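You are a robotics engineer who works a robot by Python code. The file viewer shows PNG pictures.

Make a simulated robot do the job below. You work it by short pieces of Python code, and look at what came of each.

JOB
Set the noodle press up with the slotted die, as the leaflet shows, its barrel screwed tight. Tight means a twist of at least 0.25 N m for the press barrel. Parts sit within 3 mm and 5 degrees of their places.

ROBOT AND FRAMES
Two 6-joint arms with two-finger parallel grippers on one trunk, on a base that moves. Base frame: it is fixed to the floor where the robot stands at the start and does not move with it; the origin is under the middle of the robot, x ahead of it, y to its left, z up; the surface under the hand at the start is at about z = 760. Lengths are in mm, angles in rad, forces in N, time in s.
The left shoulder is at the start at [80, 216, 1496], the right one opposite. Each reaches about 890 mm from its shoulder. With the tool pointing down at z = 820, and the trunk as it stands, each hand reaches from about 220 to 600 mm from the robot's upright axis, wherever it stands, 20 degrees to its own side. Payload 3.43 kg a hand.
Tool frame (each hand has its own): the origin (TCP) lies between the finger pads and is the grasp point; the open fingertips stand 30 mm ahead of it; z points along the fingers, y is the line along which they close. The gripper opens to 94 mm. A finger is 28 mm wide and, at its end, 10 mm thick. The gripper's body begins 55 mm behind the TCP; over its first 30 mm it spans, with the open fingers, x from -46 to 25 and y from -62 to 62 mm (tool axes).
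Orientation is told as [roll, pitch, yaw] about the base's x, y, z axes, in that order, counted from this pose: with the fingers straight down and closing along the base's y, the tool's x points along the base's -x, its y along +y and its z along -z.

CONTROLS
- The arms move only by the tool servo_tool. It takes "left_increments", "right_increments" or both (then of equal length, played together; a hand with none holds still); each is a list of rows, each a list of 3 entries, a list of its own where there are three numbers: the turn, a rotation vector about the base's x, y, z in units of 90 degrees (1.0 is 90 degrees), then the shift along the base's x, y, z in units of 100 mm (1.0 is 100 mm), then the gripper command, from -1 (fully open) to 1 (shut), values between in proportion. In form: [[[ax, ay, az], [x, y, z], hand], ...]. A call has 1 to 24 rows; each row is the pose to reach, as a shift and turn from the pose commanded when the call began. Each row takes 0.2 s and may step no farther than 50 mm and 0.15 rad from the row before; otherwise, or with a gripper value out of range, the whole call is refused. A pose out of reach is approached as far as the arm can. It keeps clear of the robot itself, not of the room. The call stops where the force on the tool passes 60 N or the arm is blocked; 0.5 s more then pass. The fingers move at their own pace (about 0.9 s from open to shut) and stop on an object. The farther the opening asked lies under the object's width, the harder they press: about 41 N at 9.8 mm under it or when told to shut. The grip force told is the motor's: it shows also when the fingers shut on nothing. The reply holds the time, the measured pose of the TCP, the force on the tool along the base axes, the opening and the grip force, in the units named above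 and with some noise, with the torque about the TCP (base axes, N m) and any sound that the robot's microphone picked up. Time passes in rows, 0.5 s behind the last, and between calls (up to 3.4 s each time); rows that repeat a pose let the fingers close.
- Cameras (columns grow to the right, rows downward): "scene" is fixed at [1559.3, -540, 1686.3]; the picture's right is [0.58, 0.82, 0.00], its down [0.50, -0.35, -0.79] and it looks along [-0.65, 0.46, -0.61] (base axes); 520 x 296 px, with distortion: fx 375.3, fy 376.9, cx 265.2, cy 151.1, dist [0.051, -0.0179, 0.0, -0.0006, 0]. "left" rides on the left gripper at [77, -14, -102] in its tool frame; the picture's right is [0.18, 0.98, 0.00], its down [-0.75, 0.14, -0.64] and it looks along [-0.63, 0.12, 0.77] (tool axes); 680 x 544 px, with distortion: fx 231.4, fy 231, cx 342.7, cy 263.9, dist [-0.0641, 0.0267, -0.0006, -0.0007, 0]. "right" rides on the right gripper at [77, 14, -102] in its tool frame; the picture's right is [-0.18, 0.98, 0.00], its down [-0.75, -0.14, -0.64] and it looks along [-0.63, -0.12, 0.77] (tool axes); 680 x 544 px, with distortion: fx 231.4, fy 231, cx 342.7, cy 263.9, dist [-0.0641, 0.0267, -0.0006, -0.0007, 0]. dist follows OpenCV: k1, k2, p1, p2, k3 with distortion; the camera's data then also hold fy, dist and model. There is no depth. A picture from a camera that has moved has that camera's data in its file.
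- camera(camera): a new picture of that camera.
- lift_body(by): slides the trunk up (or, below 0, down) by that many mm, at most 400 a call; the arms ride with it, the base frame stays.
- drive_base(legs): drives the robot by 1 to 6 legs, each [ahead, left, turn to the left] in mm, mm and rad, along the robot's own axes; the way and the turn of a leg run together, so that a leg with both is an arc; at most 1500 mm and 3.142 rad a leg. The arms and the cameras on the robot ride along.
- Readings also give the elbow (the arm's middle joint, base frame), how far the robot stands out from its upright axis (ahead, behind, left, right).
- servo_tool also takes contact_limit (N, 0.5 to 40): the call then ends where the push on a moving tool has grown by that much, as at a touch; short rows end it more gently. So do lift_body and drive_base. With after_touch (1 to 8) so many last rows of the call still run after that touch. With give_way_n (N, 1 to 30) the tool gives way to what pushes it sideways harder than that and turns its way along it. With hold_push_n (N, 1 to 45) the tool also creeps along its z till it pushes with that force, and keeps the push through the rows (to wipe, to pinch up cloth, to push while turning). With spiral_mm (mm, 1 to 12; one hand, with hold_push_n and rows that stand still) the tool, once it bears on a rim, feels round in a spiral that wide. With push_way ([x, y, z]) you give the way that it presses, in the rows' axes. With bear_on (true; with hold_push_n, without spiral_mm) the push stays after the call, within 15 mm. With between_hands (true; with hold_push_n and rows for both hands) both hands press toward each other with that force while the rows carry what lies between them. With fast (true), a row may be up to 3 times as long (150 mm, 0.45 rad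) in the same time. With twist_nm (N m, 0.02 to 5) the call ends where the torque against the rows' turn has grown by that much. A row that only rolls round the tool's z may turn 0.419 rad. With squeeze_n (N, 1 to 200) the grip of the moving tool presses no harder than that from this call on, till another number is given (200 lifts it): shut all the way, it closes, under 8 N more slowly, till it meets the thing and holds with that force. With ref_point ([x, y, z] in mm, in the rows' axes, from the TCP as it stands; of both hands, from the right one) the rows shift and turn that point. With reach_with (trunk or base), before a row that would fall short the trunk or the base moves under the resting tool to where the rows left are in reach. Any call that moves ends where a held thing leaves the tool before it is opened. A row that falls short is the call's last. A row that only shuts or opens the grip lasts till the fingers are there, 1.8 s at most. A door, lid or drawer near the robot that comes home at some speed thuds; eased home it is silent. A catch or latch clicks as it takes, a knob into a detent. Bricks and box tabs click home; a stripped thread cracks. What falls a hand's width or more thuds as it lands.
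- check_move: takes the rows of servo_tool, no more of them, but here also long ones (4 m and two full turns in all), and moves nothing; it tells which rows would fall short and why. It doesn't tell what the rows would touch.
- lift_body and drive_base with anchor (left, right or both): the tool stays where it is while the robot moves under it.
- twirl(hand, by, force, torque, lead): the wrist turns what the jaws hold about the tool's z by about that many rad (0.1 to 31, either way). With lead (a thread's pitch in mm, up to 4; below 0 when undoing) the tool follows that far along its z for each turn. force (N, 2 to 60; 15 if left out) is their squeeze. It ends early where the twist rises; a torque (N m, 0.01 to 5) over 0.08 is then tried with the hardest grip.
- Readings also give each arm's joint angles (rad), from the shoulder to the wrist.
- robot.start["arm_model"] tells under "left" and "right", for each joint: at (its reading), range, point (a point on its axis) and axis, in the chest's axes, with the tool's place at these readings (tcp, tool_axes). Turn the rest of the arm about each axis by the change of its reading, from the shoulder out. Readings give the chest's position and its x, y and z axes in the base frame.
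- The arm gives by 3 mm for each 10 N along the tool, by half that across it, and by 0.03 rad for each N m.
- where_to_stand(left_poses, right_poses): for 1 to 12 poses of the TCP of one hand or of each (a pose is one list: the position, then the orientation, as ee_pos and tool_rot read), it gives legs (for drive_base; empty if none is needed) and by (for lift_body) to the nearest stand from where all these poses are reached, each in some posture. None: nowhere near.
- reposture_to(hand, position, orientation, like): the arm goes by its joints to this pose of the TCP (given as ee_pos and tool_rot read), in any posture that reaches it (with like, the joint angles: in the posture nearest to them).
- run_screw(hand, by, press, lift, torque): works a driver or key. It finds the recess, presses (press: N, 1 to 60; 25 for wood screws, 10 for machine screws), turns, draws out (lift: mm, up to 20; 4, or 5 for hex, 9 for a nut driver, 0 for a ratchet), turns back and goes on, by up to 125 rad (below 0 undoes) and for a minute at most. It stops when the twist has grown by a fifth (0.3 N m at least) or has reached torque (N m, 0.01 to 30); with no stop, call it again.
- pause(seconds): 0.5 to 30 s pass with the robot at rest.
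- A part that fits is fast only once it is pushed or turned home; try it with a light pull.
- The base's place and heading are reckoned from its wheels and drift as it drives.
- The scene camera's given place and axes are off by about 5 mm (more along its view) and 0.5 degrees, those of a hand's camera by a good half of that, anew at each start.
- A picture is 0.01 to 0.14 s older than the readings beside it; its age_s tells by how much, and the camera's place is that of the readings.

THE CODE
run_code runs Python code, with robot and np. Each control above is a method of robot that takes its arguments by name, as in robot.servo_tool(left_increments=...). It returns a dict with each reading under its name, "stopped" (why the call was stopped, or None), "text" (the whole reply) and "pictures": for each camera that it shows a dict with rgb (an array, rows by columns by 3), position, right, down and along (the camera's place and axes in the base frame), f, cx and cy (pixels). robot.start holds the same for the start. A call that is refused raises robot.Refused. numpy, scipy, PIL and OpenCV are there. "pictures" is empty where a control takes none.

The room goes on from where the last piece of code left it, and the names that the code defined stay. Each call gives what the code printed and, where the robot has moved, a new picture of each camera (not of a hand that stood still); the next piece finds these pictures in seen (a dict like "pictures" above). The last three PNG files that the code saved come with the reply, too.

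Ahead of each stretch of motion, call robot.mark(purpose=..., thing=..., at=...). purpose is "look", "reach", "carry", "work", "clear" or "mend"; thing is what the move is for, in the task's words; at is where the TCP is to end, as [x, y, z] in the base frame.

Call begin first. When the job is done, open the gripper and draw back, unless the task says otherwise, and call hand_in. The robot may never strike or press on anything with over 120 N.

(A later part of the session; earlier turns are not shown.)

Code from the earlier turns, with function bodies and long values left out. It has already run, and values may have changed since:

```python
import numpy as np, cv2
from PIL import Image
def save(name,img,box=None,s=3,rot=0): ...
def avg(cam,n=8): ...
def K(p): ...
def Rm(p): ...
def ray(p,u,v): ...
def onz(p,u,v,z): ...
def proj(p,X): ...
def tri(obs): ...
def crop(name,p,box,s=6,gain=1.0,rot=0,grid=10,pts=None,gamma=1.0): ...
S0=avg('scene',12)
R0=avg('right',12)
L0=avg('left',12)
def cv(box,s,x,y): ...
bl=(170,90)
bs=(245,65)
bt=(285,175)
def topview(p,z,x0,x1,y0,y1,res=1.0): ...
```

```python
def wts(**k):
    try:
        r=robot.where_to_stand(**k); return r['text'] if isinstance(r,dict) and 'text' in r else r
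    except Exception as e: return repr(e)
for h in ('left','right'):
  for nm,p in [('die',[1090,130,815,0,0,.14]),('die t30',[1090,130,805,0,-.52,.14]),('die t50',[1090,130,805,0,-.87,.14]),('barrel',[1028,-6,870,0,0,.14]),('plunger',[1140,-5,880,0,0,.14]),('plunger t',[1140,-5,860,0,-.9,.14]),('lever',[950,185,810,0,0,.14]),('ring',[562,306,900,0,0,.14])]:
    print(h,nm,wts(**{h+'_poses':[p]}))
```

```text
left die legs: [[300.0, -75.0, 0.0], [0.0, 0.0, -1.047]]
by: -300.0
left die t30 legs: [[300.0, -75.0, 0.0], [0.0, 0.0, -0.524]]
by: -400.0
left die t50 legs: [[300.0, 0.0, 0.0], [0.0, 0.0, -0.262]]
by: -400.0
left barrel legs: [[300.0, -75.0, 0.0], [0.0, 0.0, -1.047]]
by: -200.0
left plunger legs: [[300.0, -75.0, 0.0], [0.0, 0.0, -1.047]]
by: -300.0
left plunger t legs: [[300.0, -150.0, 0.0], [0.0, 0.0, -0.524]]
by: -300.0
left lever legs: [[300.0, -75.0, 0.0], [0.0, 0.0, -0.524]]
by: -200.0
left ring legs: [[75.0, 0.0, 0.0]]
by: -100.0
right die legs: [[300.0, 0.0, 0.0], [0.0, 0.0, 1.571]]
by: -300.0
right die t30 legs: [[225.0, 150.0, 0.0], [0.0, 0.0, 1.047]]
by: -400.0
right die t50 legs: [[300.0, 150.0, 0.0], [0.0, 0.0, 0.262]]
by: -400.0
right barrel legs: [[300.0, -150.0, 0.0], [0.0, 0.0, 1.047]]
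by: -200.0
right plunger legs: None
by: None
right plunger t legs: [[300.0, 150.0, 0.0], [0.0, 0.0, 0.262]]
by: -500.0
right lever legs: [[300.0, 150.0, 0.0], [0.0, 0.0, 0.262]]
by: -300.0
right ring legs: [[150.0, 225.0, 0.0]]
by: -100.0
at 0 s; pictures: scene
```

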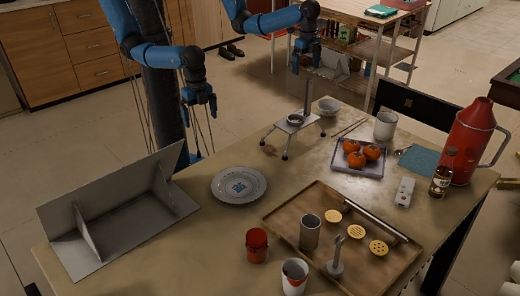

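```python
from scipy.spatial.transform import Rotation as Rot
for nm,xy,z in [('shelf leg1',(816,220),0),('shelf leg2',(1095,345),0),('shelf leg3',(1215,275),0),('cabinet',(95,335),0),('cabinet2',(760,110),0),('shoes',(700,170),0)]:
    print(nm,onz(S0,*cv((0,0),3,*xy),z).round(0))
# leaflet bottom corner, and top from plane assumption
print('leaflet bottom-left',onz(R0,243,162,762).round(0), 'bottom-right',onz(R0,40,241,762).round(0),'back left',onz(R0,300,262,762).round(0))
for z in (940,960,980,1000,1020):
    a=onz(S0,*cv((0,0),3,552,416),z);b=onz(S0,*cv((0,0),3,108,625),z)
    print(z,a.round(0),b.round(0),proj(R0,[a,(a+b)/2,b]).round(0).tolist())
AM=robot.start['arm_model']
def fk(hand,q):
    m=AM[hand]; R=np.eye(3); t=np.zeros(3); pts=[]
    for i in range(7):
        p=np.array(m['point'][i]); a=np.array(m['axis'][i]); pts.append(R@p+t)
        if np.linalg.norm(a)<.5: continue
        Ri=Rot.from_rotvec(a/np.linalg.norm(a)*(q[i]-m['at'][i])).as_matrix()
        t=R@(p-Ri@p)+t; R=R@Ri
    return R@np.array(m['tcp'])+t, R@np.array(m['tool_axes']).T, np.array(pts)
RD=np.diag([-1.,1,-1])
def Rrpy(r): return Rot.from_euler('xyz',r).as_matrix()@RD
def rpy(R): return Rot.from_matrix(R@RD.T).as_euler('xyz')
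def Rz(a): return Rot.from_rotvec([0,0,a]).as_matrix()
from scipy.optimize import least_squares
def ik(hand,pos,R,base,zc,q0=None):
    Rb=Rz(base[2]); o=np.array([base[0],base[1],zc]); p=Rb.T@(np.array(pos)-o); Rt=Rb.T@R
    idx=[0,1,3,4,5,6]; rng=np.array(AM[hand]['range'])[idx]
    q=np.array(AM[hand]['at'] if q0 is None else q0,float)
    def f(x):
        qq=q.copy();qq[idx]=x; P,RR,_=fk(hand,qq); return np.r_[(P-p),200*Rot.from_matrix(RR@Rt.T).as_rotvec()]
    s=least_squares(f,np.clip(q[idx],rng[:,0]+1e-3,rng[:,1]-1e-3),bounds=(rng[:,0],rng[:,1])); q[idx]=s.x
    _,_,pts=fk(hand,q)
    return q,np.linalg.norm(s.fun),pts@Rb.T+o
for base in [(330,-160,1.15),(340,-170,1.05)]:
  print(base)
  for nm,p,r,zc in [('die',[1090,130,815],[0,0,.14],1250),('die',[1090,130,815],[0,0,.14],1300),('barrel',[1028,-6,875],[0,0,.14],1400),('barrel',[1028,-6,875],[0,0,.14],1450),('plunger',[1140,-5,890],[.3,0,1.71],1300),('plunger',[1140,-5,890],[0,0,1.71],1350),('lever',[1000,192,810],[0,0,.14],1300),('ring',[562,306,890],[0,0,.14],1300),('ring',[562,306,890],[0,0,.14],1350),('ring',[562,306,990],[0,0,.14],1450),('ring',[562,306,1090],[0,-.3,1.71],1500),('lever',[585,150,1010],[0,0,1.71],1500)]:
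    q,e,pts=ik('right',p,Rrpy(r),base,zc); print(nm,zc,q.round(2),round(e,1),'sh',pts[1].round(0),'el',pts[3].round(0))
```

```text
shelf leg1 [-1266.  1525.     0.]
shelf leg2 [-174. 1703.    0.]
shelf leg3 [-244. 2302.    0.]
cabinet [-1823.  -565.     0.]
cabinet2 [-2206.  1924.     0.]
shoes [-1840.  1417.     0.]
leaflet bottom-left [ 504. -231.  762.] bottom-right [ 562. -654.  762.] back left [ 695. -206.  762.]
940 [ 542. -166.  940.] [ 611. -629.  940.] [[263.0, 252.0], [82.0, 307.0], [-79.0, 351.0]]
960 [ 569. -176.  960.] [ 636. -627.  960.] [[259.0, 291.0], [85.0, 336.0], [-73.0, 377.0]]
980 [ 597. -186.  980.] [ 662. -625.  980.] [[255.0, 329.0], [87.0, 365.0], [-67.0, 403.0]]
1000 [ 624. -196. 1000.] [ 687. -622. 1000.] [[251.0, 365.0], [89.0, 393.0], [-63.0, 429.0]]
1020 [ 651. -206. 1020.] [ 713. -620. 1020.] [[248.0, 400.0], [91.0, 422.0], [-59.0, 456.0]]
(330, -160, 1.15)
die 1250 [ 0.63  0.83  0.    0.81 -0.   -1.64  0.38] 0.0 sh [ 559. -175. 1250.] el [ 813.  -29. 1033.]
die 1300 [ 0.63  0.87  0.    0.57 -0.   -1.45  0.38] 0.0 sh [ 559. -175. 1300.] el [ 821.  -25. 1096.]
barrel 1400 [ 0.8   0.41  0.    1.27 -0.   -1.68  0.21] 0.0 sh [ 559. -175. 1400.] el [ 727. -115. 1083.]
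barrel 1450 [ 0.8   0.43  0.    1.09 -0.   -1.51  0.21] 0.0 sh [ 559. -175. 1450.] el [ 732. -113. 1135.]
plunger 1300 [ 0.88  1.16  0.    0.22  0.04 -1.64 -1.44] 10.3 sh [ 559. -175. 1300.] el [ 893.  -82. 1188.]
plunger 1350 [ 0.86  0.8   0.    0.79 -0.   -1.59 -1.42] 0.0 sh [ 559. -175. 1350.] el [ 835.  -95. 1126.]
lever 1300 [ 0.45  0.67  0.    0.94 -0.   -1.61  0.56] 0.0 sh [ 559. -175. 1300.] el [ 755.  -12. 1040.]
ring 1300 [-0.42  0.41  0.    1.63  0.   -2.01  1.43] 7.1 sh [ 559. -175. 1300.] el [560.   2. 982.]
ring 1350 [-0.42  0.38  0.    1.52  0.   -1.9   1.43] 0.0 sh [ 559. -175. 1350.] el [ 560.   -6. 1027.]
ring 1450 [-0.42  0.38  0.    1.52  0.   -1.9   1.43] 0.0 sh [ 559. -175. 1450.] el [ 560.   -6. 1127.]
ring 1500 [-0.39  0.26  0.    1.84  0.05 -1.8  -0.15] 0.0 sh [ 559. -175. 1500.] el [ 563.  -47. 1159.]
lever 1500 [-0.34 -0.06  0.    1.99  0.   -1.94 -0.22] 0.0 sh [ 559. -175. 1500.] el [ 561. -159. 1136.]
(340, -170, 1.05)
die 1250 [ 0.48  0.89  0.    0.7  -0.   -1.59  0.43] 0.0 sh [ 567. -208. 1250.] el [ 823.  -43. 1051.]
die 1300 [ 0.48  1.    0.    0.32 -0.   -1.32  0.43] 0.0 sh [ 567. -208. 1300.] el [ 840.  -32. 1136.]
barrel 1400 [ 0.64  0.43  0.    1.24 -0.   -1.67  0.27] 0.0 sh [ 567. -208. 1400.] el [ 735. -134. 1086.]
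barrel 1450 [ 0.64  0.44  0.    1.06 -0.   -1.5   0.27] 0.0 sh [ 567. -208. 1450.] el [ 740. -132. 1139.]
plunger 1300 [ 0.73  1.16  0.    0.22  0.05 -1.63 -1.39] 12.1 sh [ 567. -208. 1300.] el [ 896.  -98. 1189.]
plunger 1350 [ 0.71  0.82  0.    0.75 -0.   -1.58 -1.37] 0.0 sh [ 567. -208. 1350.] el [ 841. -111. 1130.]
lever 1300 [ 0.3   0.75  0.    0.8  -0.   -1.55  0.61] 0.0 sh [ 567. -208. 1300.] el [ 767.  -23. 1059.]
ring 1300 [-0.53  0.51  0.    1.48  0.   -1.98  1.44] 0.0 sh [ 567. -208. 1300.] el [ 565.    0. 1002.]
ring 1350 [-0.53  0.47  0.    1.37  0.   -1.84  1.44] 0.0 sh [ 567. -208. 1350.] el [ 565.  -10. 1045.]
ring 1450 [-0.53  0.47  0.    1.37  0.   -1.84  1.44] 0.0 sh [ 567. -208. 1450.] el [ 565.  -10. 1145.]
ring 1500 [-0.51  0.34  0.    1.71  0.04 -1.76 -0.13] 0.0 sh [ 567. -208. 1500.] el [ 568.  -52. 1171.]
lever 1500 [-0.47  0.03  0.    1.9   0.   -1.93 -0.19] 0.0 sh [ 567. -208. 1500.] el [ 569. -160. 1139.]
at 0 s; pictures: none, as the robot has not moved
```

```python
pts=[]
for z in (760,1100):
  for r in (75,150):
    pts+= list(proj(S0,[[r*np.cos(a),r*np.sin(a),z] for a in np.linspace(0,6.283,40)]))
crop('a.png',S0,(90,0,250,180),7,1.8,pts=pts)
for b in [(330,-140,1.15)]:
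    print(wts(right_poses=[[1090,130,815,0,0,.14],[1028,-6,870,0,0,.14],[562,306,900,0,0,.14],[1000,190,810,0,0,.14]]))
    print(wts(right_poses=[[1130,-5,880,0,0,.14]]))
    print(wts(right_poses=[[1110,-5,880,0,0,.14]]))
    print(wts(right_poses=[[1140,-5,880,0,0,1.71]]))
    print(wts(right_poses=[[1140,-105,880,0,0,1.71]]))
    print(wts(right_poses=[[1170,-250,880,0,0,1.71]]))
```

```text
legs: None
by: None
legs: None
by: None
legs: [[300.0, -150.0, 0.0], [0.0, 0.0, 1.047]]
by: -300.0
legs: None
by: None
legs: [[300.0, -150.0, 0.0], [0.0, 0.0, 1.047]]
by: -300.0
legs: None
by: None
at 0 s; pictures: scene, a.png
```

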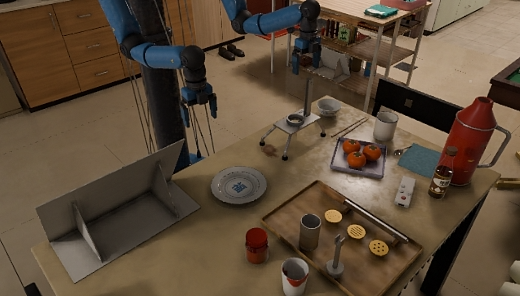

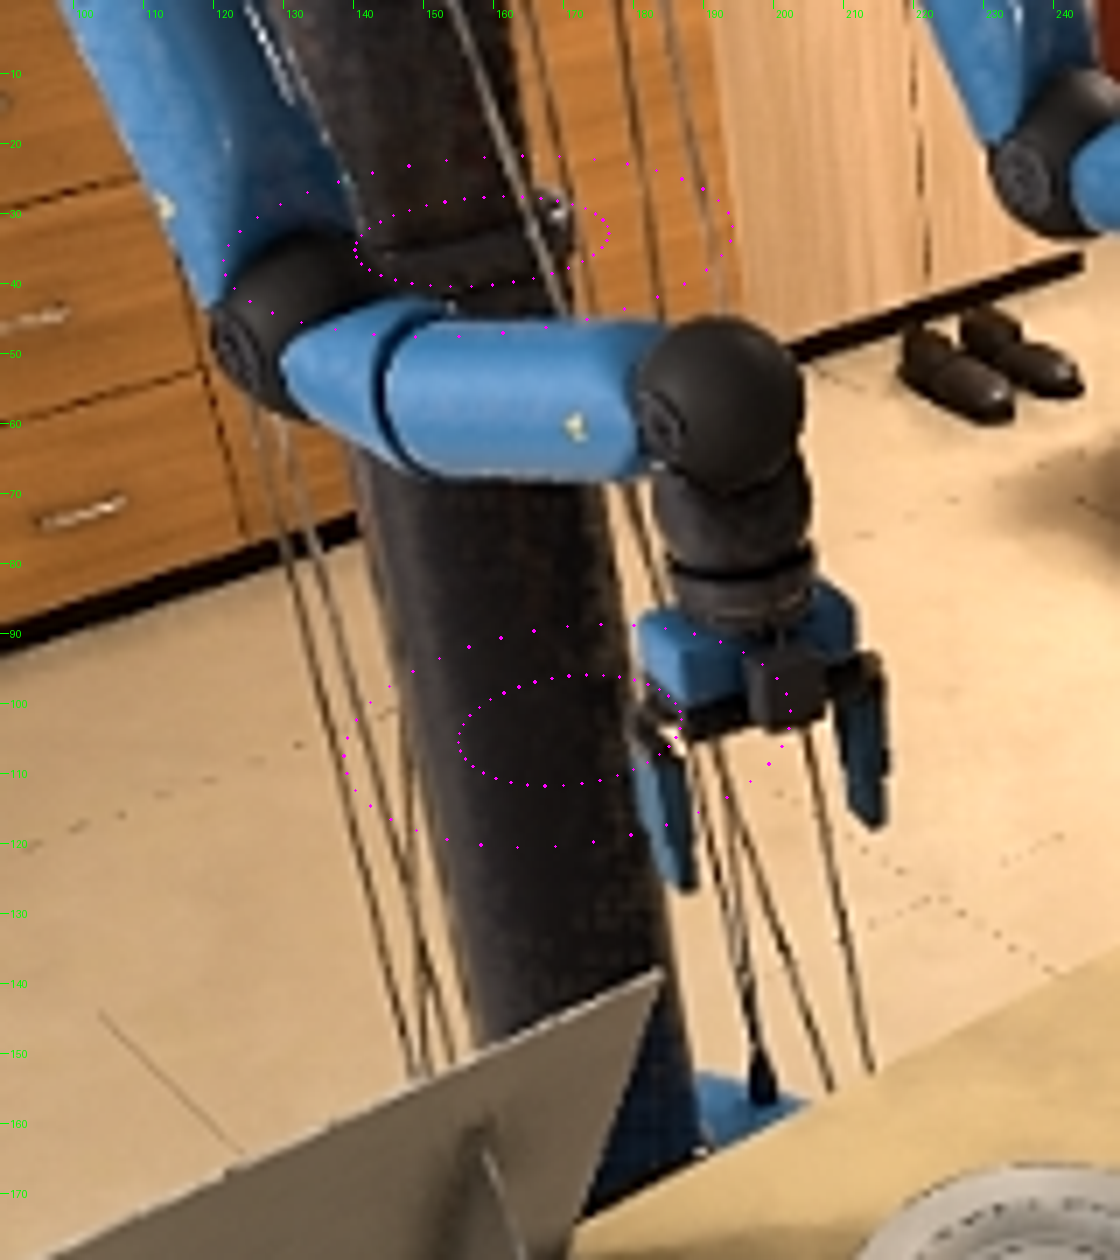

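```python
from scipy.spatial.transform import Slerp
from scipy.interpolate import PchipInterpolator
print('leg foot',onz(R0,302,108,0).round(0),'edge',[onz(R0,u,v,760).round(0) for u,v in [(340,88),(500,33)]],[onz(L0,u,v,760).round(0) for u,v in [(240,37),(583,54)]])
LAST=robot.start
GRIP={'left':-1.,'right':-1.}
def upd(r):
    global LAST; LAST=r; return r
def pose(h='right',r=None):
    r=r or LAST; return np.array(r[h+'_ee_pos'],float),Rrpy(r[h+'_tool_rot'])
def gw(w): return float(np.clip(1-2*w/94.,-1,1))
def plan(way,h='right',v=42,w=0.13,grip=None,hold=0,nmin=2,ease=True):
    p0,R0_=pose(h); Ps=[p0];Rs=[R0_]
    for p,R in way:
        Ps.append(np.array(p,float)); Rs.append(Rs[-1] if R is None else (R if np.shape(R)==(3,3) else Rrpy(R)))
    rv=np.array([Rot.from_matrix(R@R0_.T).as_rotvec() for R in Rs]); Ps=np.array(Ps)
    seg=np.maximum(np.maximum(np.linalg.norm(np.diff(Ps,axis=0),axis=1)/v,np.linalg.norm(np.diff(rv,axis=0),axis=1)/w),1e-3)
    s=np.r_[0,np.cumsum(seg)]; f=PchipInterpolator(s,np.c_[Ps-p0,rv])
    n=max(nmin,int(np.ceil(s[-1]))+(2 if ease else 0))
    while True:
        sp=np.ones(n)
        if ease and n>=5: sp[0]=sp[-1]=.35; sp[1]=sp[-2]=.75
        elif ease and n>=3: sp[0]=sp[-1]=.6
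        X=f(np.cumsum(sp)/sp.sum()*s[-1]); D=np.diff(np.vstack([np.zeros(6),X]),axis=0)
        if np.linalg.norm(D[:,:3],axis=1).max()<49 and np.linalg.norm(D[:,3:],axis=1).max()<.147: break
        n+=1
    g0=GRIP[h]; g1=g0 if grip is None else grip
    rows=[[list(map(float,x[3:]/(np.pi/2))),list(map(float,x[:3]/100)),float(g0+(g1-g0)*min(1,(i+1)/max(1,n*.6)))] for i,x in enumerate(X)]
    rows+= [rows[-1]]*hold
    return rows
def brief(r,h='right'):
    print('t',r.get('t'),'stop',r['stopped'],'pos',r[h+'_ee_pos'],'rot',r[h+'_tool_rot'],'F',r[h+'_contact_force'],'T',r[h+'_ft_torque'],'w',r[h+'_width'],r[h+'_grip_force'],'q',r[h+'_joint angles'],'el',r[h+'_elbow'],'chest',r['chest position'])
    ex=[l for l in r['text'].split('\n') if not l.startswith(('t:','left_','right_','trunk travel','robot x','stands out','chest '))]
    if ex: print(ex)
def go(way,h='right',v=42,w=0.13,grip=None,hold=0,nmin=2,ease=True,**kw):
    rows=plan(way,h,v,w,grip,hold,nmin,ease); assert len(rows)<=24,len(rows)
    r=robot.servo_tool(**{h+'_increments':rows},**kw); GRIP[h]=rows[-1][2]; upd(r); brief(r,h); return r
def chk(way,h='right',**k):
    rows=plan(way,h,**k); r=robot.check_move(**{h+'_increments':rows}); print(len(rows),r['text'] if isinstance(r,dict) else r)
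Rl=Rrpy([0,-.72,-.02]); camp=np.array([385,-345,985.]); tl=camp-Rl@np.array([77,14,-102.]); print(tl)
chk([(tl,Rl)])
```

```text
leg foot [ 505. -254.    0.] edge [array([447., -80., 760.]), array([432.,  97., 760.])] [array([411., 246., 760.]), array([348., 682., 760.])]
[ 509.84126793 -361.49995879  959.08843537]
9 every row is in reach
at 0 s; pictures: scene
```

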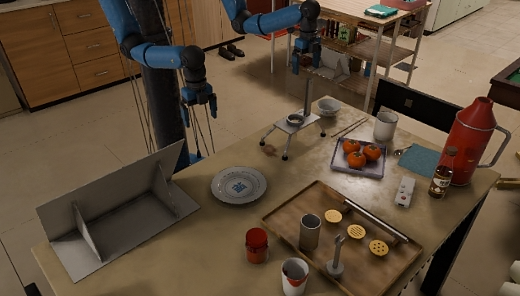

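```python
crop('a.png',R0,(100,60,360,220),5,2.0,gamma=.7,grid=20)
for z in (0,200,400,600,700):
    print(z,[onz(R0,u,v,z).round(0).tolist() for u,v in [(300,104),(303,110),(168,163),(172,170),(135,183)]])
crop('b.png',S0,(0,0,520,296),3,1.6,gamma=.7,grid=40)
```

```text
0 [[490.0, -258.0, 0.0], [512.0, -252.0, 0.0], [589.0, -929.0, 0.0], [621.0, -931.0, 0.0], [640.0, -1154.0, 0.0]]
200 [[480.0, -225.0, 200.0], [498.0, -220.0, 200.0], [561.0, -774.0, 200.0], [587.0, -776.0, 200.0], [603.0, -958.0, 200.0]]
400 [[471.0, -191.0, 400.0], [485.0, -188.0, 400.0], [533.0, -619.0, 400.0], [554.0, -620.0, 400.0], [566.0, -762.0, 400.0]]
600 [[461.0, -158.0, 600.0], [471.0, -156.0, 600.0], [506.0, -464.0, 600.0], [521.0, -465.0, 600.0], [529.0, -566.0, 600.0]]
700 [[456.0, -142.0, 700.0], [464.0, -140.0, 700.0], [492.0, -386.0, 700.0], [504.0, -387.0, 700.0], [511.0, -468.0, 700.0]]
at 0 s; pictures: a.png, b.png
```

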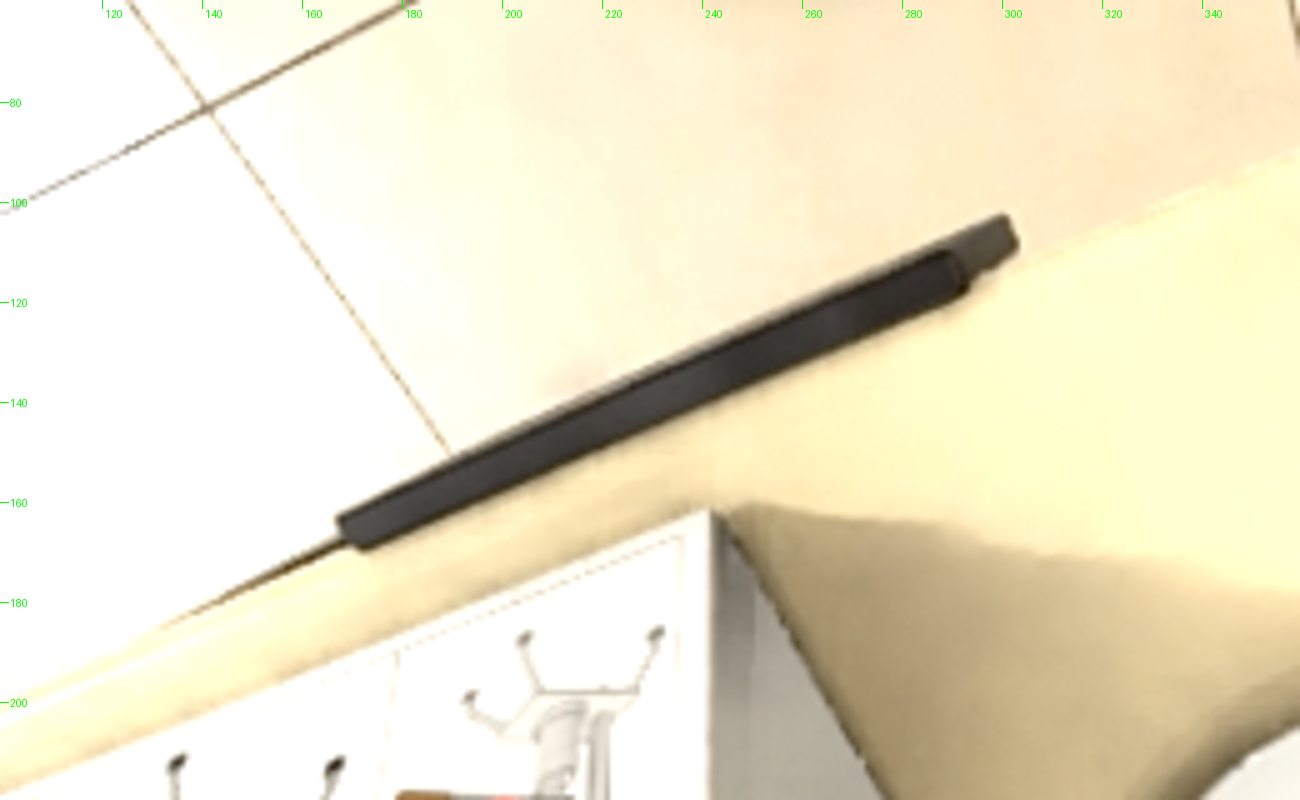

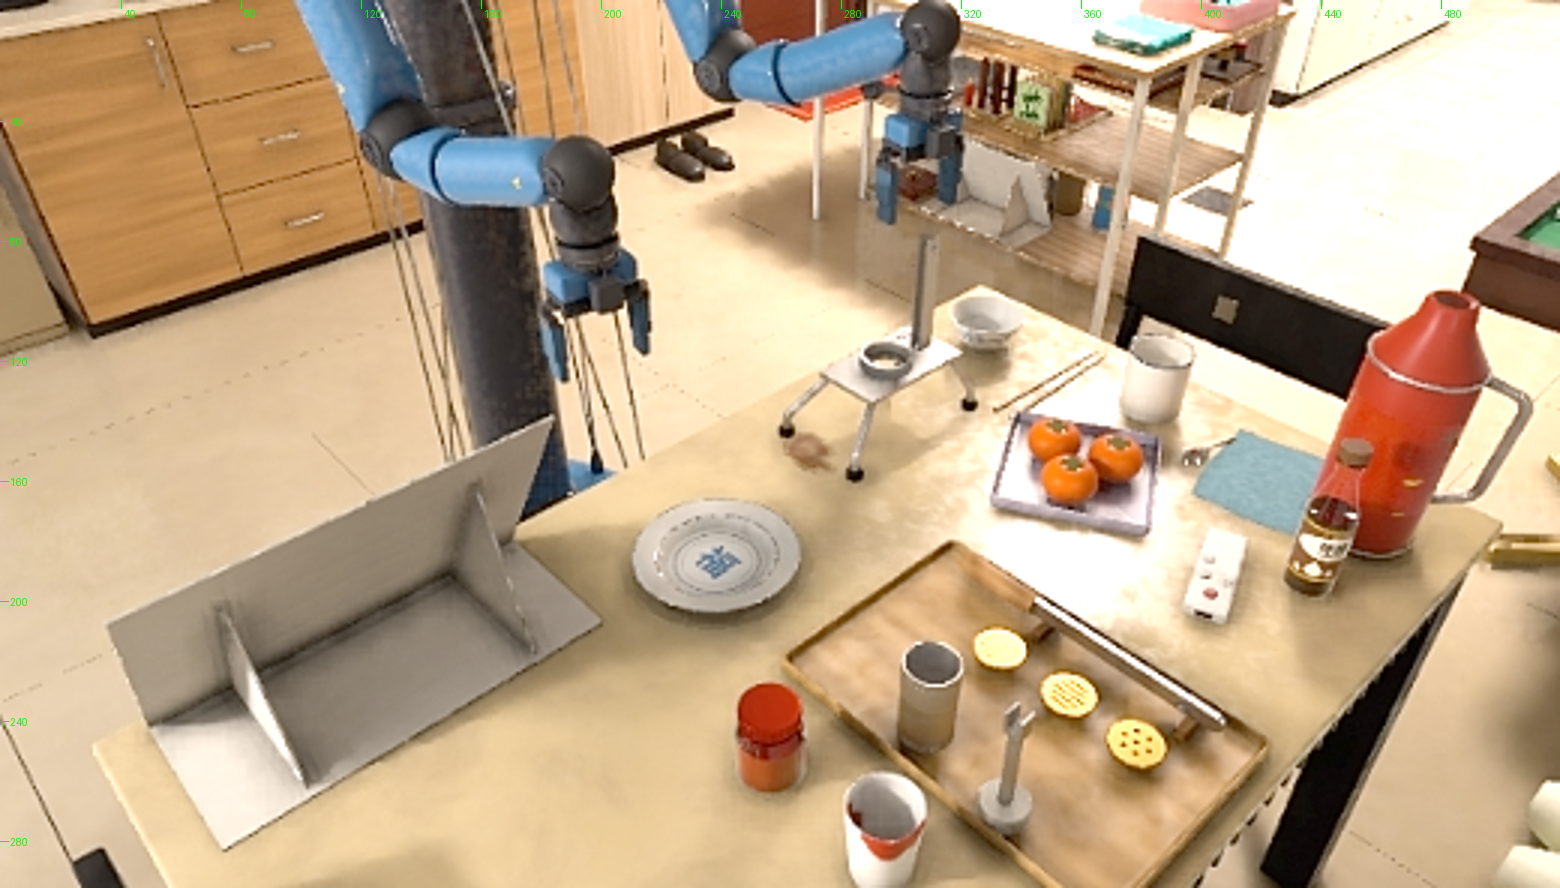

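```python
robot.mark(purpose='look',thing='leaflet',at=[510,-361,960])
r=go([(tl,Rl)])
R1=avg('right',10)
crop('a.png',R1,(100,0,620,340),3,1.7,180,0)
```

```text
t 2.4 stop None pos [508.7, -363.2, 958.6] rot [0.002, -0.717, -0.022] F [-0.2, -0.4, 0.7] T [-0.04, 0.0, -0.01] w 94.0 0.0 q [0.457, -0.079, 0.0, 1.709, 0.34, -0.99, -0.529] el [90.0, -220.5, 1129.7] chest [-0.2, -0.2, 1495.7]
["right joints allow a turn about the tool's z of: [3.491, -2.443]"]
at 2 s; pictures: scene, right, a.png
```

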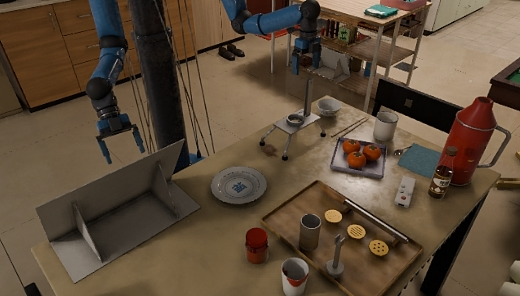

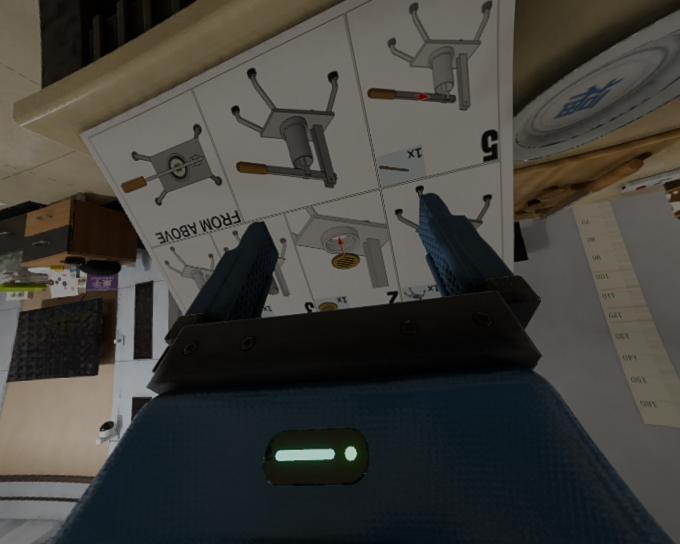

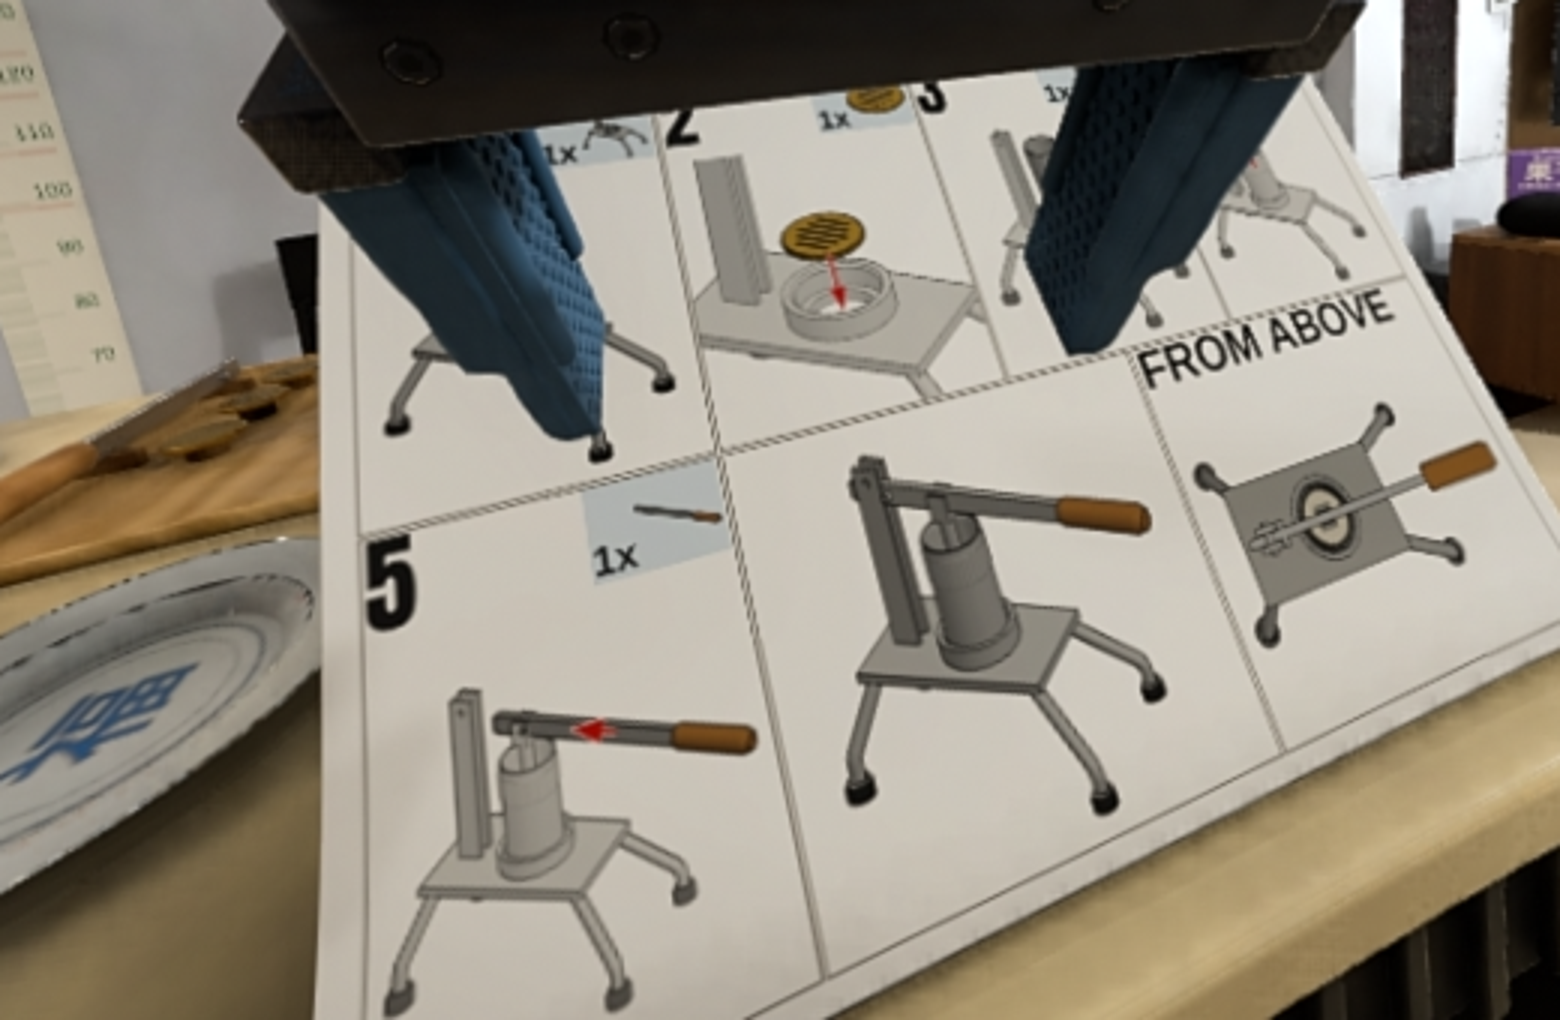

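```python
def planeview(p,o,ex,ey,w,h,res):
    xs=np.arange(0,w,res); ys=np.arange(0,h,res); X,Y=np.meshgrid(xs,ys)
    P=np.array(o)+X.ravel()[:,None]*np.array(ex)+Y.ravel()[:,None]*np.array(ey); uv=proj(p,P)
    return cv2.remap(p['rgb'].astype(np.float32),uv[:,0].reshape(X.shape).astype(np.float32),uv[:,1].reshape(X.shape).astype(np.float32),cv2.INTER_LANCZOS4)
def sv(name,a,g=1.0,gamma=1.0): Image.fromarray(np.clip((np.clip(a,0,255)/255)**gamma*g*255,0,255).astype(np.uint8)).save(name)
ex=np.array([.137,-.99,0]); up=np.array([.495,.069,.866]); o=np.array([504,-231,762.])
a=planeview(R1,o+up*135,ex,-up,330,130,.2); sv('a.png',a,1.9)
a=planeview(R1,o+up*250+ex*100,ex,-up,130,130,.13); sv('b.png',a,1.9)
crop('c.png',R1,(0,0,300,160),5,2.0,gamma=.55,grid=20)
```

```text
at 2 s; pictures: a.png, b.png, c.png
```

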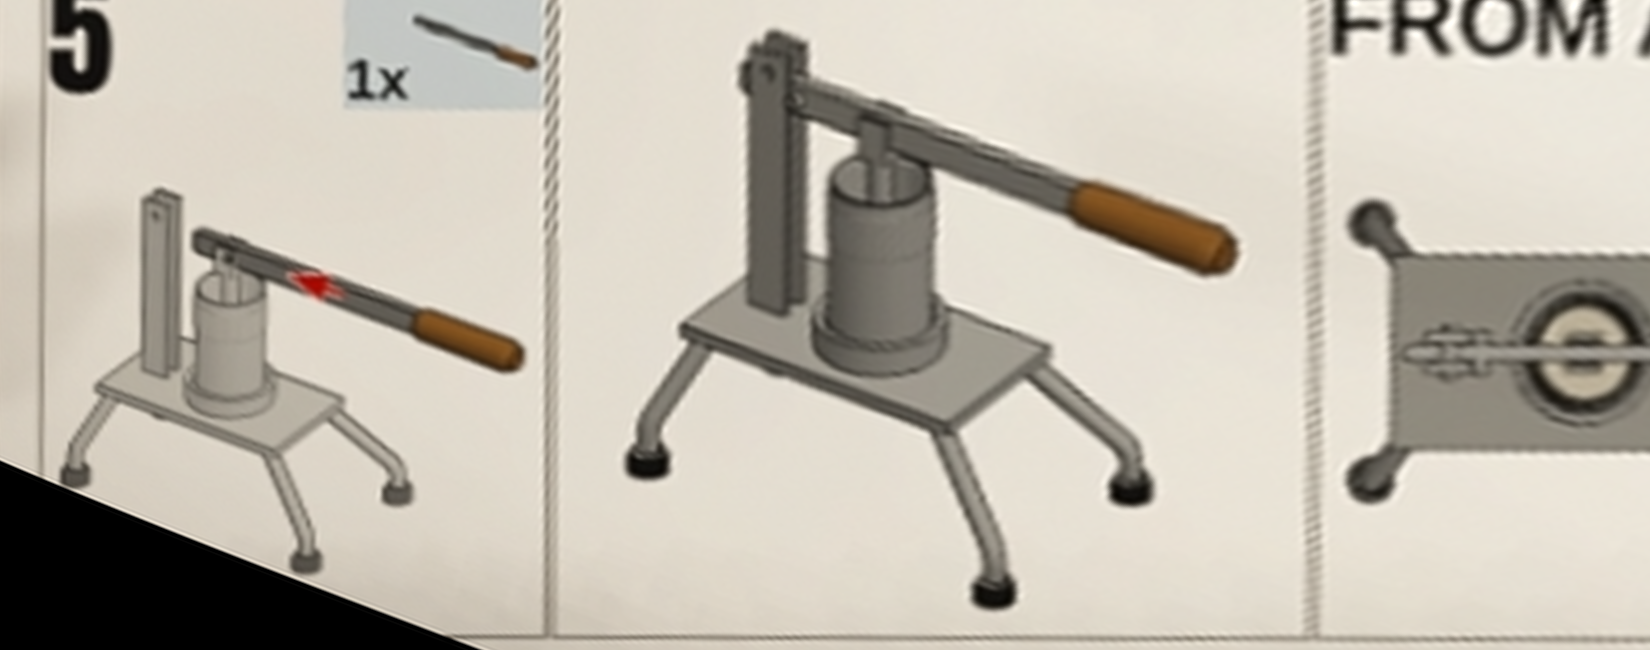

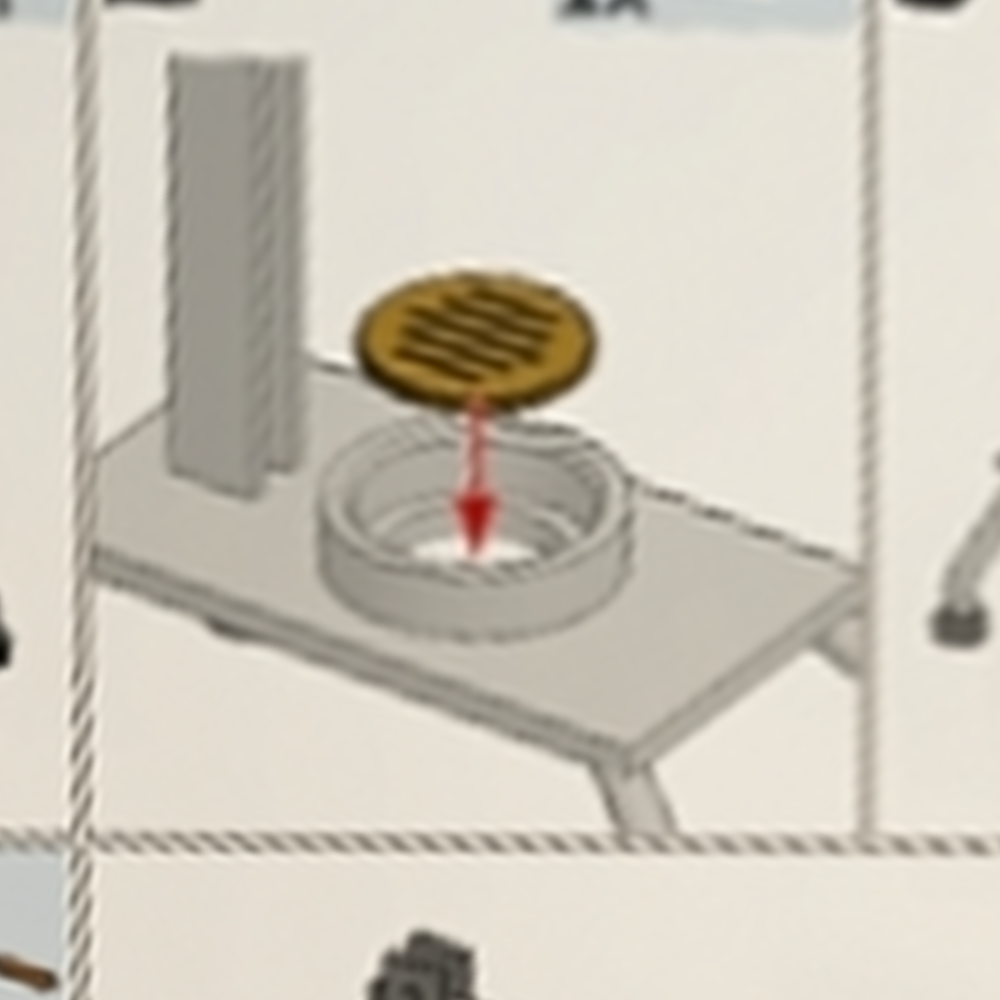

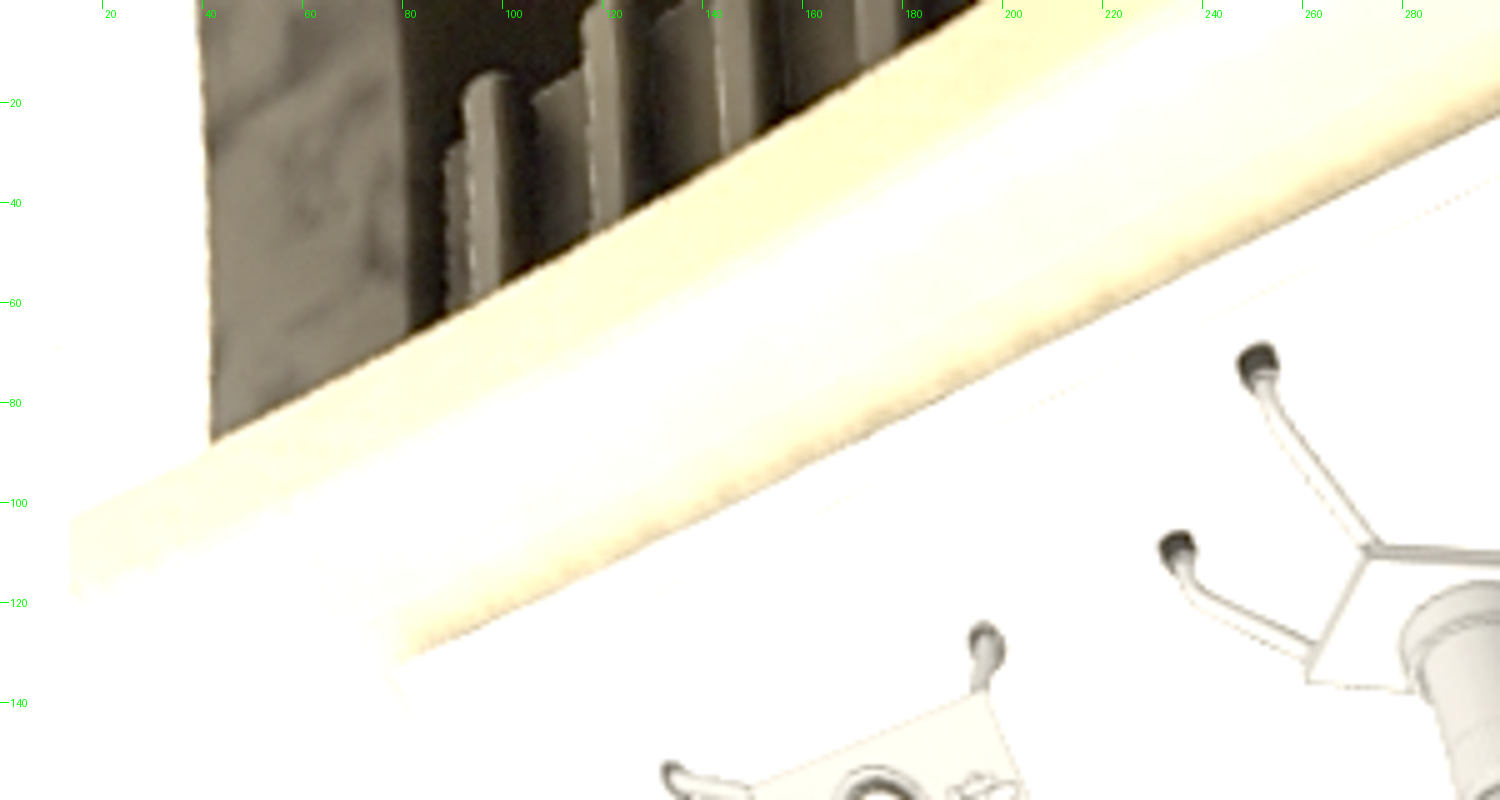

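```python
robot.mark(purpose='reach',thing='slotted die',at=[365,-470,1070])
r=go([([365,-470,1070],[0,-.05,-.55])])
R2=avg('right',6)
crop('a.png',R2,(200,0,680,300),3,1.7,gamma=.6,grid=20)
```

```text
t 4.4 stop None pos [373.1, -461.4, 1063.3] rot [0.011, -0.094, -0.521] F [0.1, 0.1, 0.7] T [0.02, 0.0, -0.03] w 94.0 0.1 q [0.712, 0.098, 0.0, 2.007, 0.031, -2.014, -0.176] el [131.9, -262.4, 1139.3] chest [-0.5, -0.4, 1495.7]
['right hand out of reach, approached as far as the arm can: row 8 (row 8: joint 5 at its end (1 is at the shoulder); short by 4.0 mm and 0.017 rad)', "right joints allow a turn about the tool's z of: [3.142, -2.793]"]
at 4 s; pictures: scene, right, a.png
```

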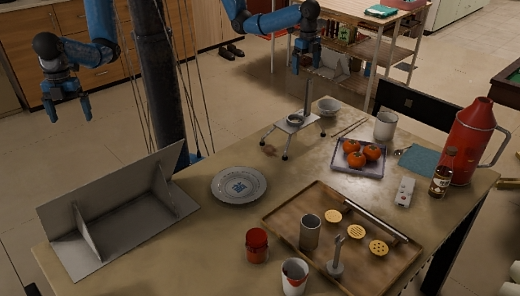

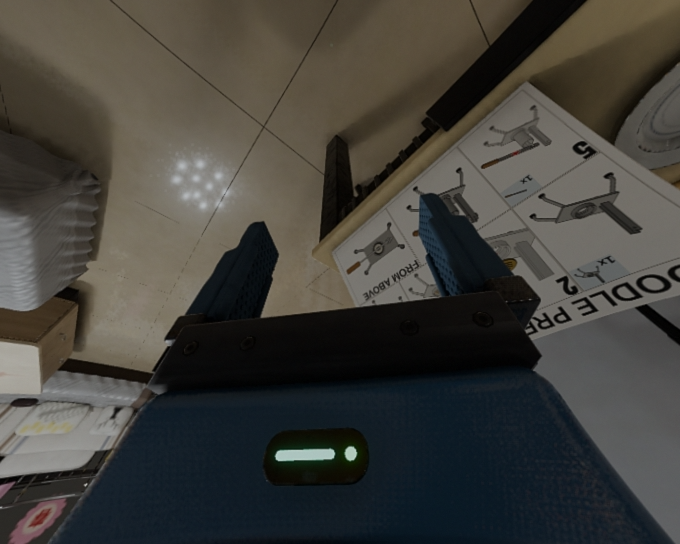

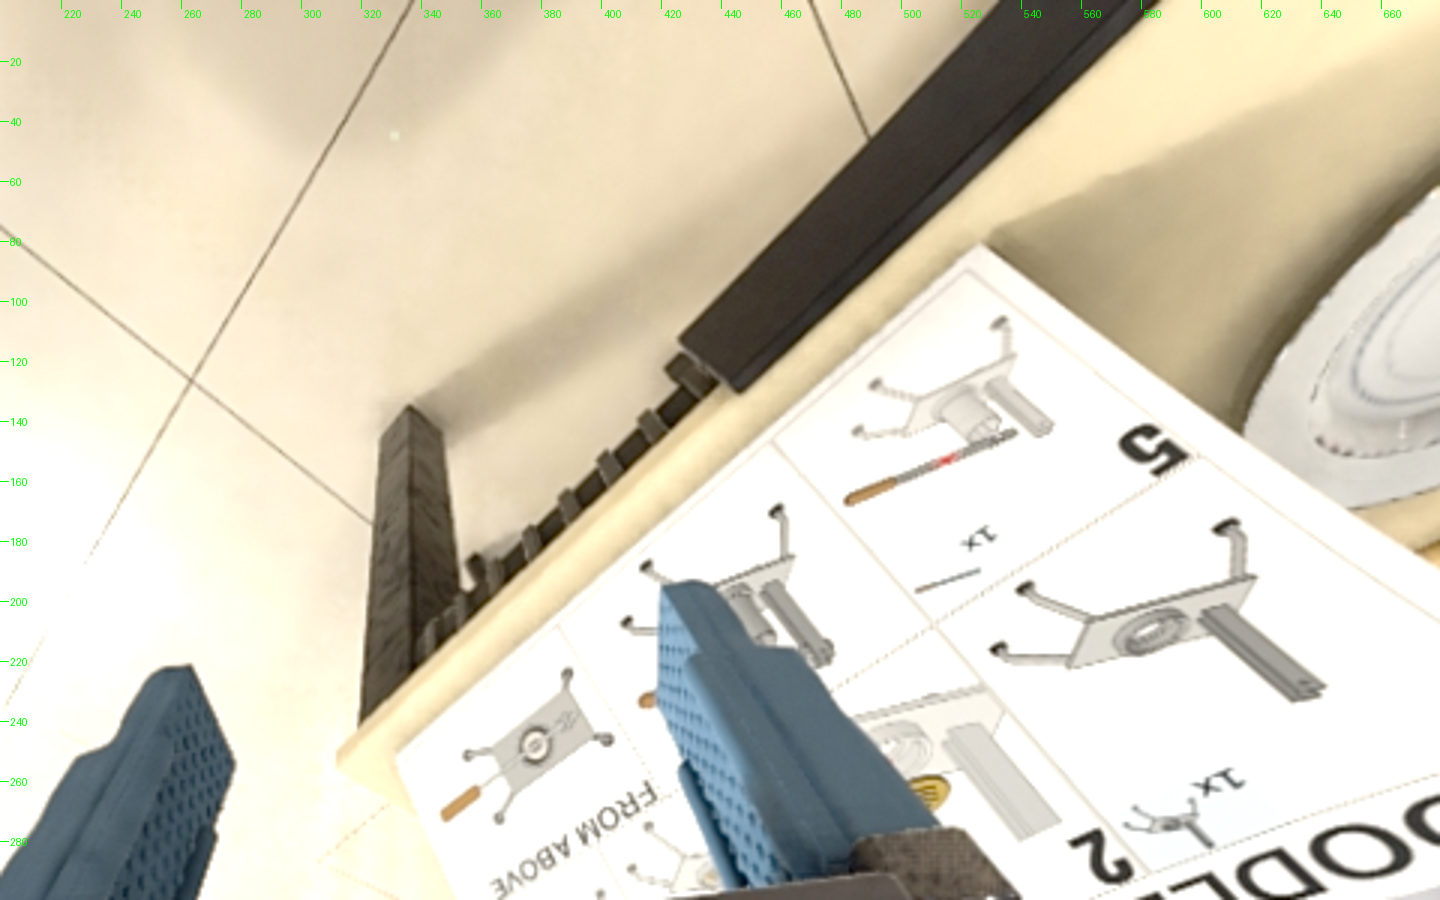

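```python
print('leg',[onz(R2,u,v,0).round(0) for u,v in [(337,134),(327,145),(347,142)]])
print('apron',tri([(R2,446,130),(R0,172,168)]),tri([(R2,426,113),(R0,168,163)]))
print('white thing',[onz(R2,u,v,0).round(0) for u,v in [(100,180),(92,255),(50,155)]])
print('edge',[onz(R2,u,v,760).round(0) for u,v in [(314,254),(450,133),(580,8)]])
print('leaflet corner',tri([(R2,526,81),(R0,241.5,161.5)]),tri([(R2,331,250),(R0,40,241),(R1,81,133)]))
hd=1.45; B=np.array([303,-185.])
tw=np.array([900,70,1085.]); pr=Rz(-hd)@(tw-np.r_[B,0]); print(pr)
print(ik('right',pr,Rrpy([0,0,.14-hd]),(0,0,0),1496)[:2])
for zc in (1260,1300):
    q,e,pts=ik('right',tw+[0,0,zc-1496],Rrpy([0,0,.14]),(*B,hd),zc); print(q.round(2),e,pts.round(0).tolist())
    q,e,pts=ik('right',[1090,130,815],Rrpy([0,0,.14]),(*B,hd),zc); print(q.round(2),e,pts.round(0).tolist())
chk([(pr,[0,0,.14-hd])])
```

```text
leg [array([ 553., -605.,    0.]), array([ 558., -673.,    0.]), array([ 609., -593.,    0.])]
apron (array([ 493.56665757, -337.64691271,  763.3209973 ]), [array([-0.4, -2.1]), array([0.2, 2.2])]) (array([ 475.95787372, -351.14781338,  738.11071362]), [array([2. , 7.3]), array([-1.5, -8.1])])
white thing [array([  -96., -1669.,     0.]), array([   11., -2344.,     0.]), array([ -268., -1690.,     0.])]
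edge [array([ 549., -684.,  760.]), array([ 507., -335.,  760.]), array([ 480., -168.,  760.])]
leaflet corner (array([ 503.52468316, -229.36786945,  772.0234638 ]), [array([ 0. , -2.4]), array([-0. ,  2.1])]) (array([ 559.18023933, -640.6004779 ,  768.36615178]), [array([-0.1, -0.5]), array([ 1.2, -0.2]), array([-0.1,  2. ])])
[ 325.08196603 -561.92144946 1085.        ]
(array([ 9.53937810e-01,  2.25801487e-01,  0.00000000e+00,  1.86618788e+00,
       -1.31961550e-04, -2.00713000e+00,  3.55975305e-01]), np.float64(21.16074210138304))
[ 0.95  0.23  0.    1.87 -0.   -2.01  0.36] 21.16074210138304 [[527.0, -132.0, 1362.0], [527.0, -132.0, 1260.0], [548.0, -120.0, 1154.0], [630.0, -76.0, 915.0], [724.0, -25.0, 934.0], [888.0, 64.0, 1041.0], [893.0, 66.0, 972.0]]
[ 1.01  0.88  0.    0.68 -0.   -1.56  0.3 ] 1.750870565750327e-13 [[527.0, -132.0, 1362.0], [527.0, -132.0, 1260.0], [603.0, -96.0, 1191.0], [802.0, -4.0, 1059.0], [894.0, 39.0, 1022.0], [1090.0, 130.0, 1020.0], [1090.0, 130.0, 950.0]]
[ 0.95  0.23  0.    1.87 -0.   -2.01  0.36] 21.16074210138304 [[527.0, -132.0, 1402.0], [527.0, -132.0, 1300.0], [548.0, -120.0, 1194.0], [630.0, -76.0, 955.0], [724.0, -25.0, 974.0], [888.0, 64.0, 1081.0], [893.0, 66.0, 1012.0]]
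[ 1.01  0.96  0.    0.39 -0.   -1.36  0.3 ] 1.70945266683231e-13 [[527.0, -132.0, 1402.0], [527.0, -132.0, 1300.0], [608.0, -94.0, 1238.0], [816.0, 3.0, 1124.0], [899.0, 41.0, 1066.0], [1090.0, 130.0, 1020.0], [1090.0, 130.0, 950.0]]
9 right hand would fall short: row 2, 3, 4, 5, 6, 7, 8, 9 (row 2: joint 5 at its end (1 is at the shoulder); short by 6.0 mm and 0.035 rad; no clear posture reaches the last pose from here; it does with the base 0.0 mm ahead and 100.0 to the left; it does with the tool turned by [-0.122, -0.227, 0.0] rad about the base axes; with reach_with the robot looks for a place from which the rows are in reach)
at 4 s; pictures: scene
```

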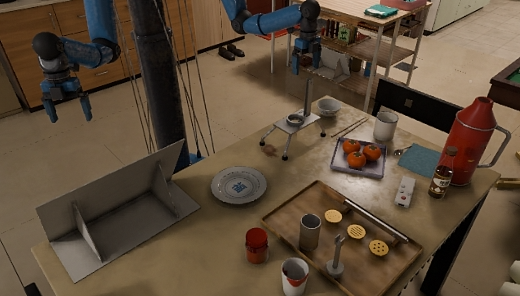

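```python
hd=1.45; B=np.array([294,-185.])
tw=np.array([1015,128,1085.]); pr=Rz(-hd)@(tw-np.r_[B,0]); print(pr)
q,e,pts=ik('right',pr,Rrpy([0,0,.14-hd]),(0,0,0),1496); print(q.round(2),e); assert e<1
robot.mark(purpose='reach',thing='slotted die',at=list(tw))
r=go([(pr,[0,0,.14-hd])])
assert r['stopped'] is None and r['right_ee_pos'][2]>1075
x,y,h0=r['robot x, y, heading']; th=hd-h0
D=(Rz(-h0-th/2)@np.r_[B-[x,y],0])*(th/2)/np.sin(th/2); print(D)
r=upd(robot.drive_base(legs=[[float(D[0]),float(D[1]),float(th)]])); print(r['text'])
```

```text
[ 397.60166291 -678.02869973 1085.        ]
[ 0.97  0.64  0.    1.24 -0.   -1.88  0.34] 2.6957645978078947e-12
t 6.7 stop None pos [400.0, -679.2, 1085.2] rot [-0.005, 0.001, -1.309] F [0.3, -0.8, -0.4] T [-0.01, 0.03, 0.02] w 94.0 0.1 q [0.965, 0.654, 0.0, 1.22, -0.003, -1.876, 0.344] el [222.3, -419.6, 1233.1] chest [-0.3, -0.2, 1495.7]
["right joints allow a turn about the tool's z of: [2.618, -3.316]"]
[ 102.18281484 -364.93563738    0.        ]
t: 10.7
left_ee_pos: [-41.2, 352.2, 1057.9]
left_tool_rot: [0.001, 0.0, 1.455]
left_contact_force: [0.2, 0.2, -0.5]
left_ft_torque: [0.01, -0.02, 0.0]
left_width: 94.2
left_grip_force: 0.0
left_joint angles: [0.394, 0.337, 0.0, 1.662, 0.0, -1.997, -0.394]
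left_elbow: [43.1, 59.4, 1164.8]
right_ee_pos: [1010.6, 122.9, 1086.3]
right_tool_rot: [-0.005, 0.001, 0.145]
right_contact_force: [0.0, -1.1, 0.6]
right_ft_torque: [-0.02, -0.02, 0.01]
right_width: 94.0
right_grip_force: 0.0
right_joint angles: [0.965, 0.653, 0.0, 1.225, -0.003, -1.88, 0.342]
right_elbow: [736.4, -22.5, 1229.0]
trunk travel left (down, up): [-827.0, 13.0]
robot x, y, heading: [294.7, -194.7, 1.453]
stands out: [554.0, 336.0, 454.0, 731.0]
chest position: [288.5, -194.9, 1495.6]
chest axes: [[0.1174, 0.9931, 0.0004], [-0.9931, 0.1174, -0.0005], [-0.0006, -0.0004, 1.0]]
cut short: leg 1
at 11 s; pictures: scene, right, left
```

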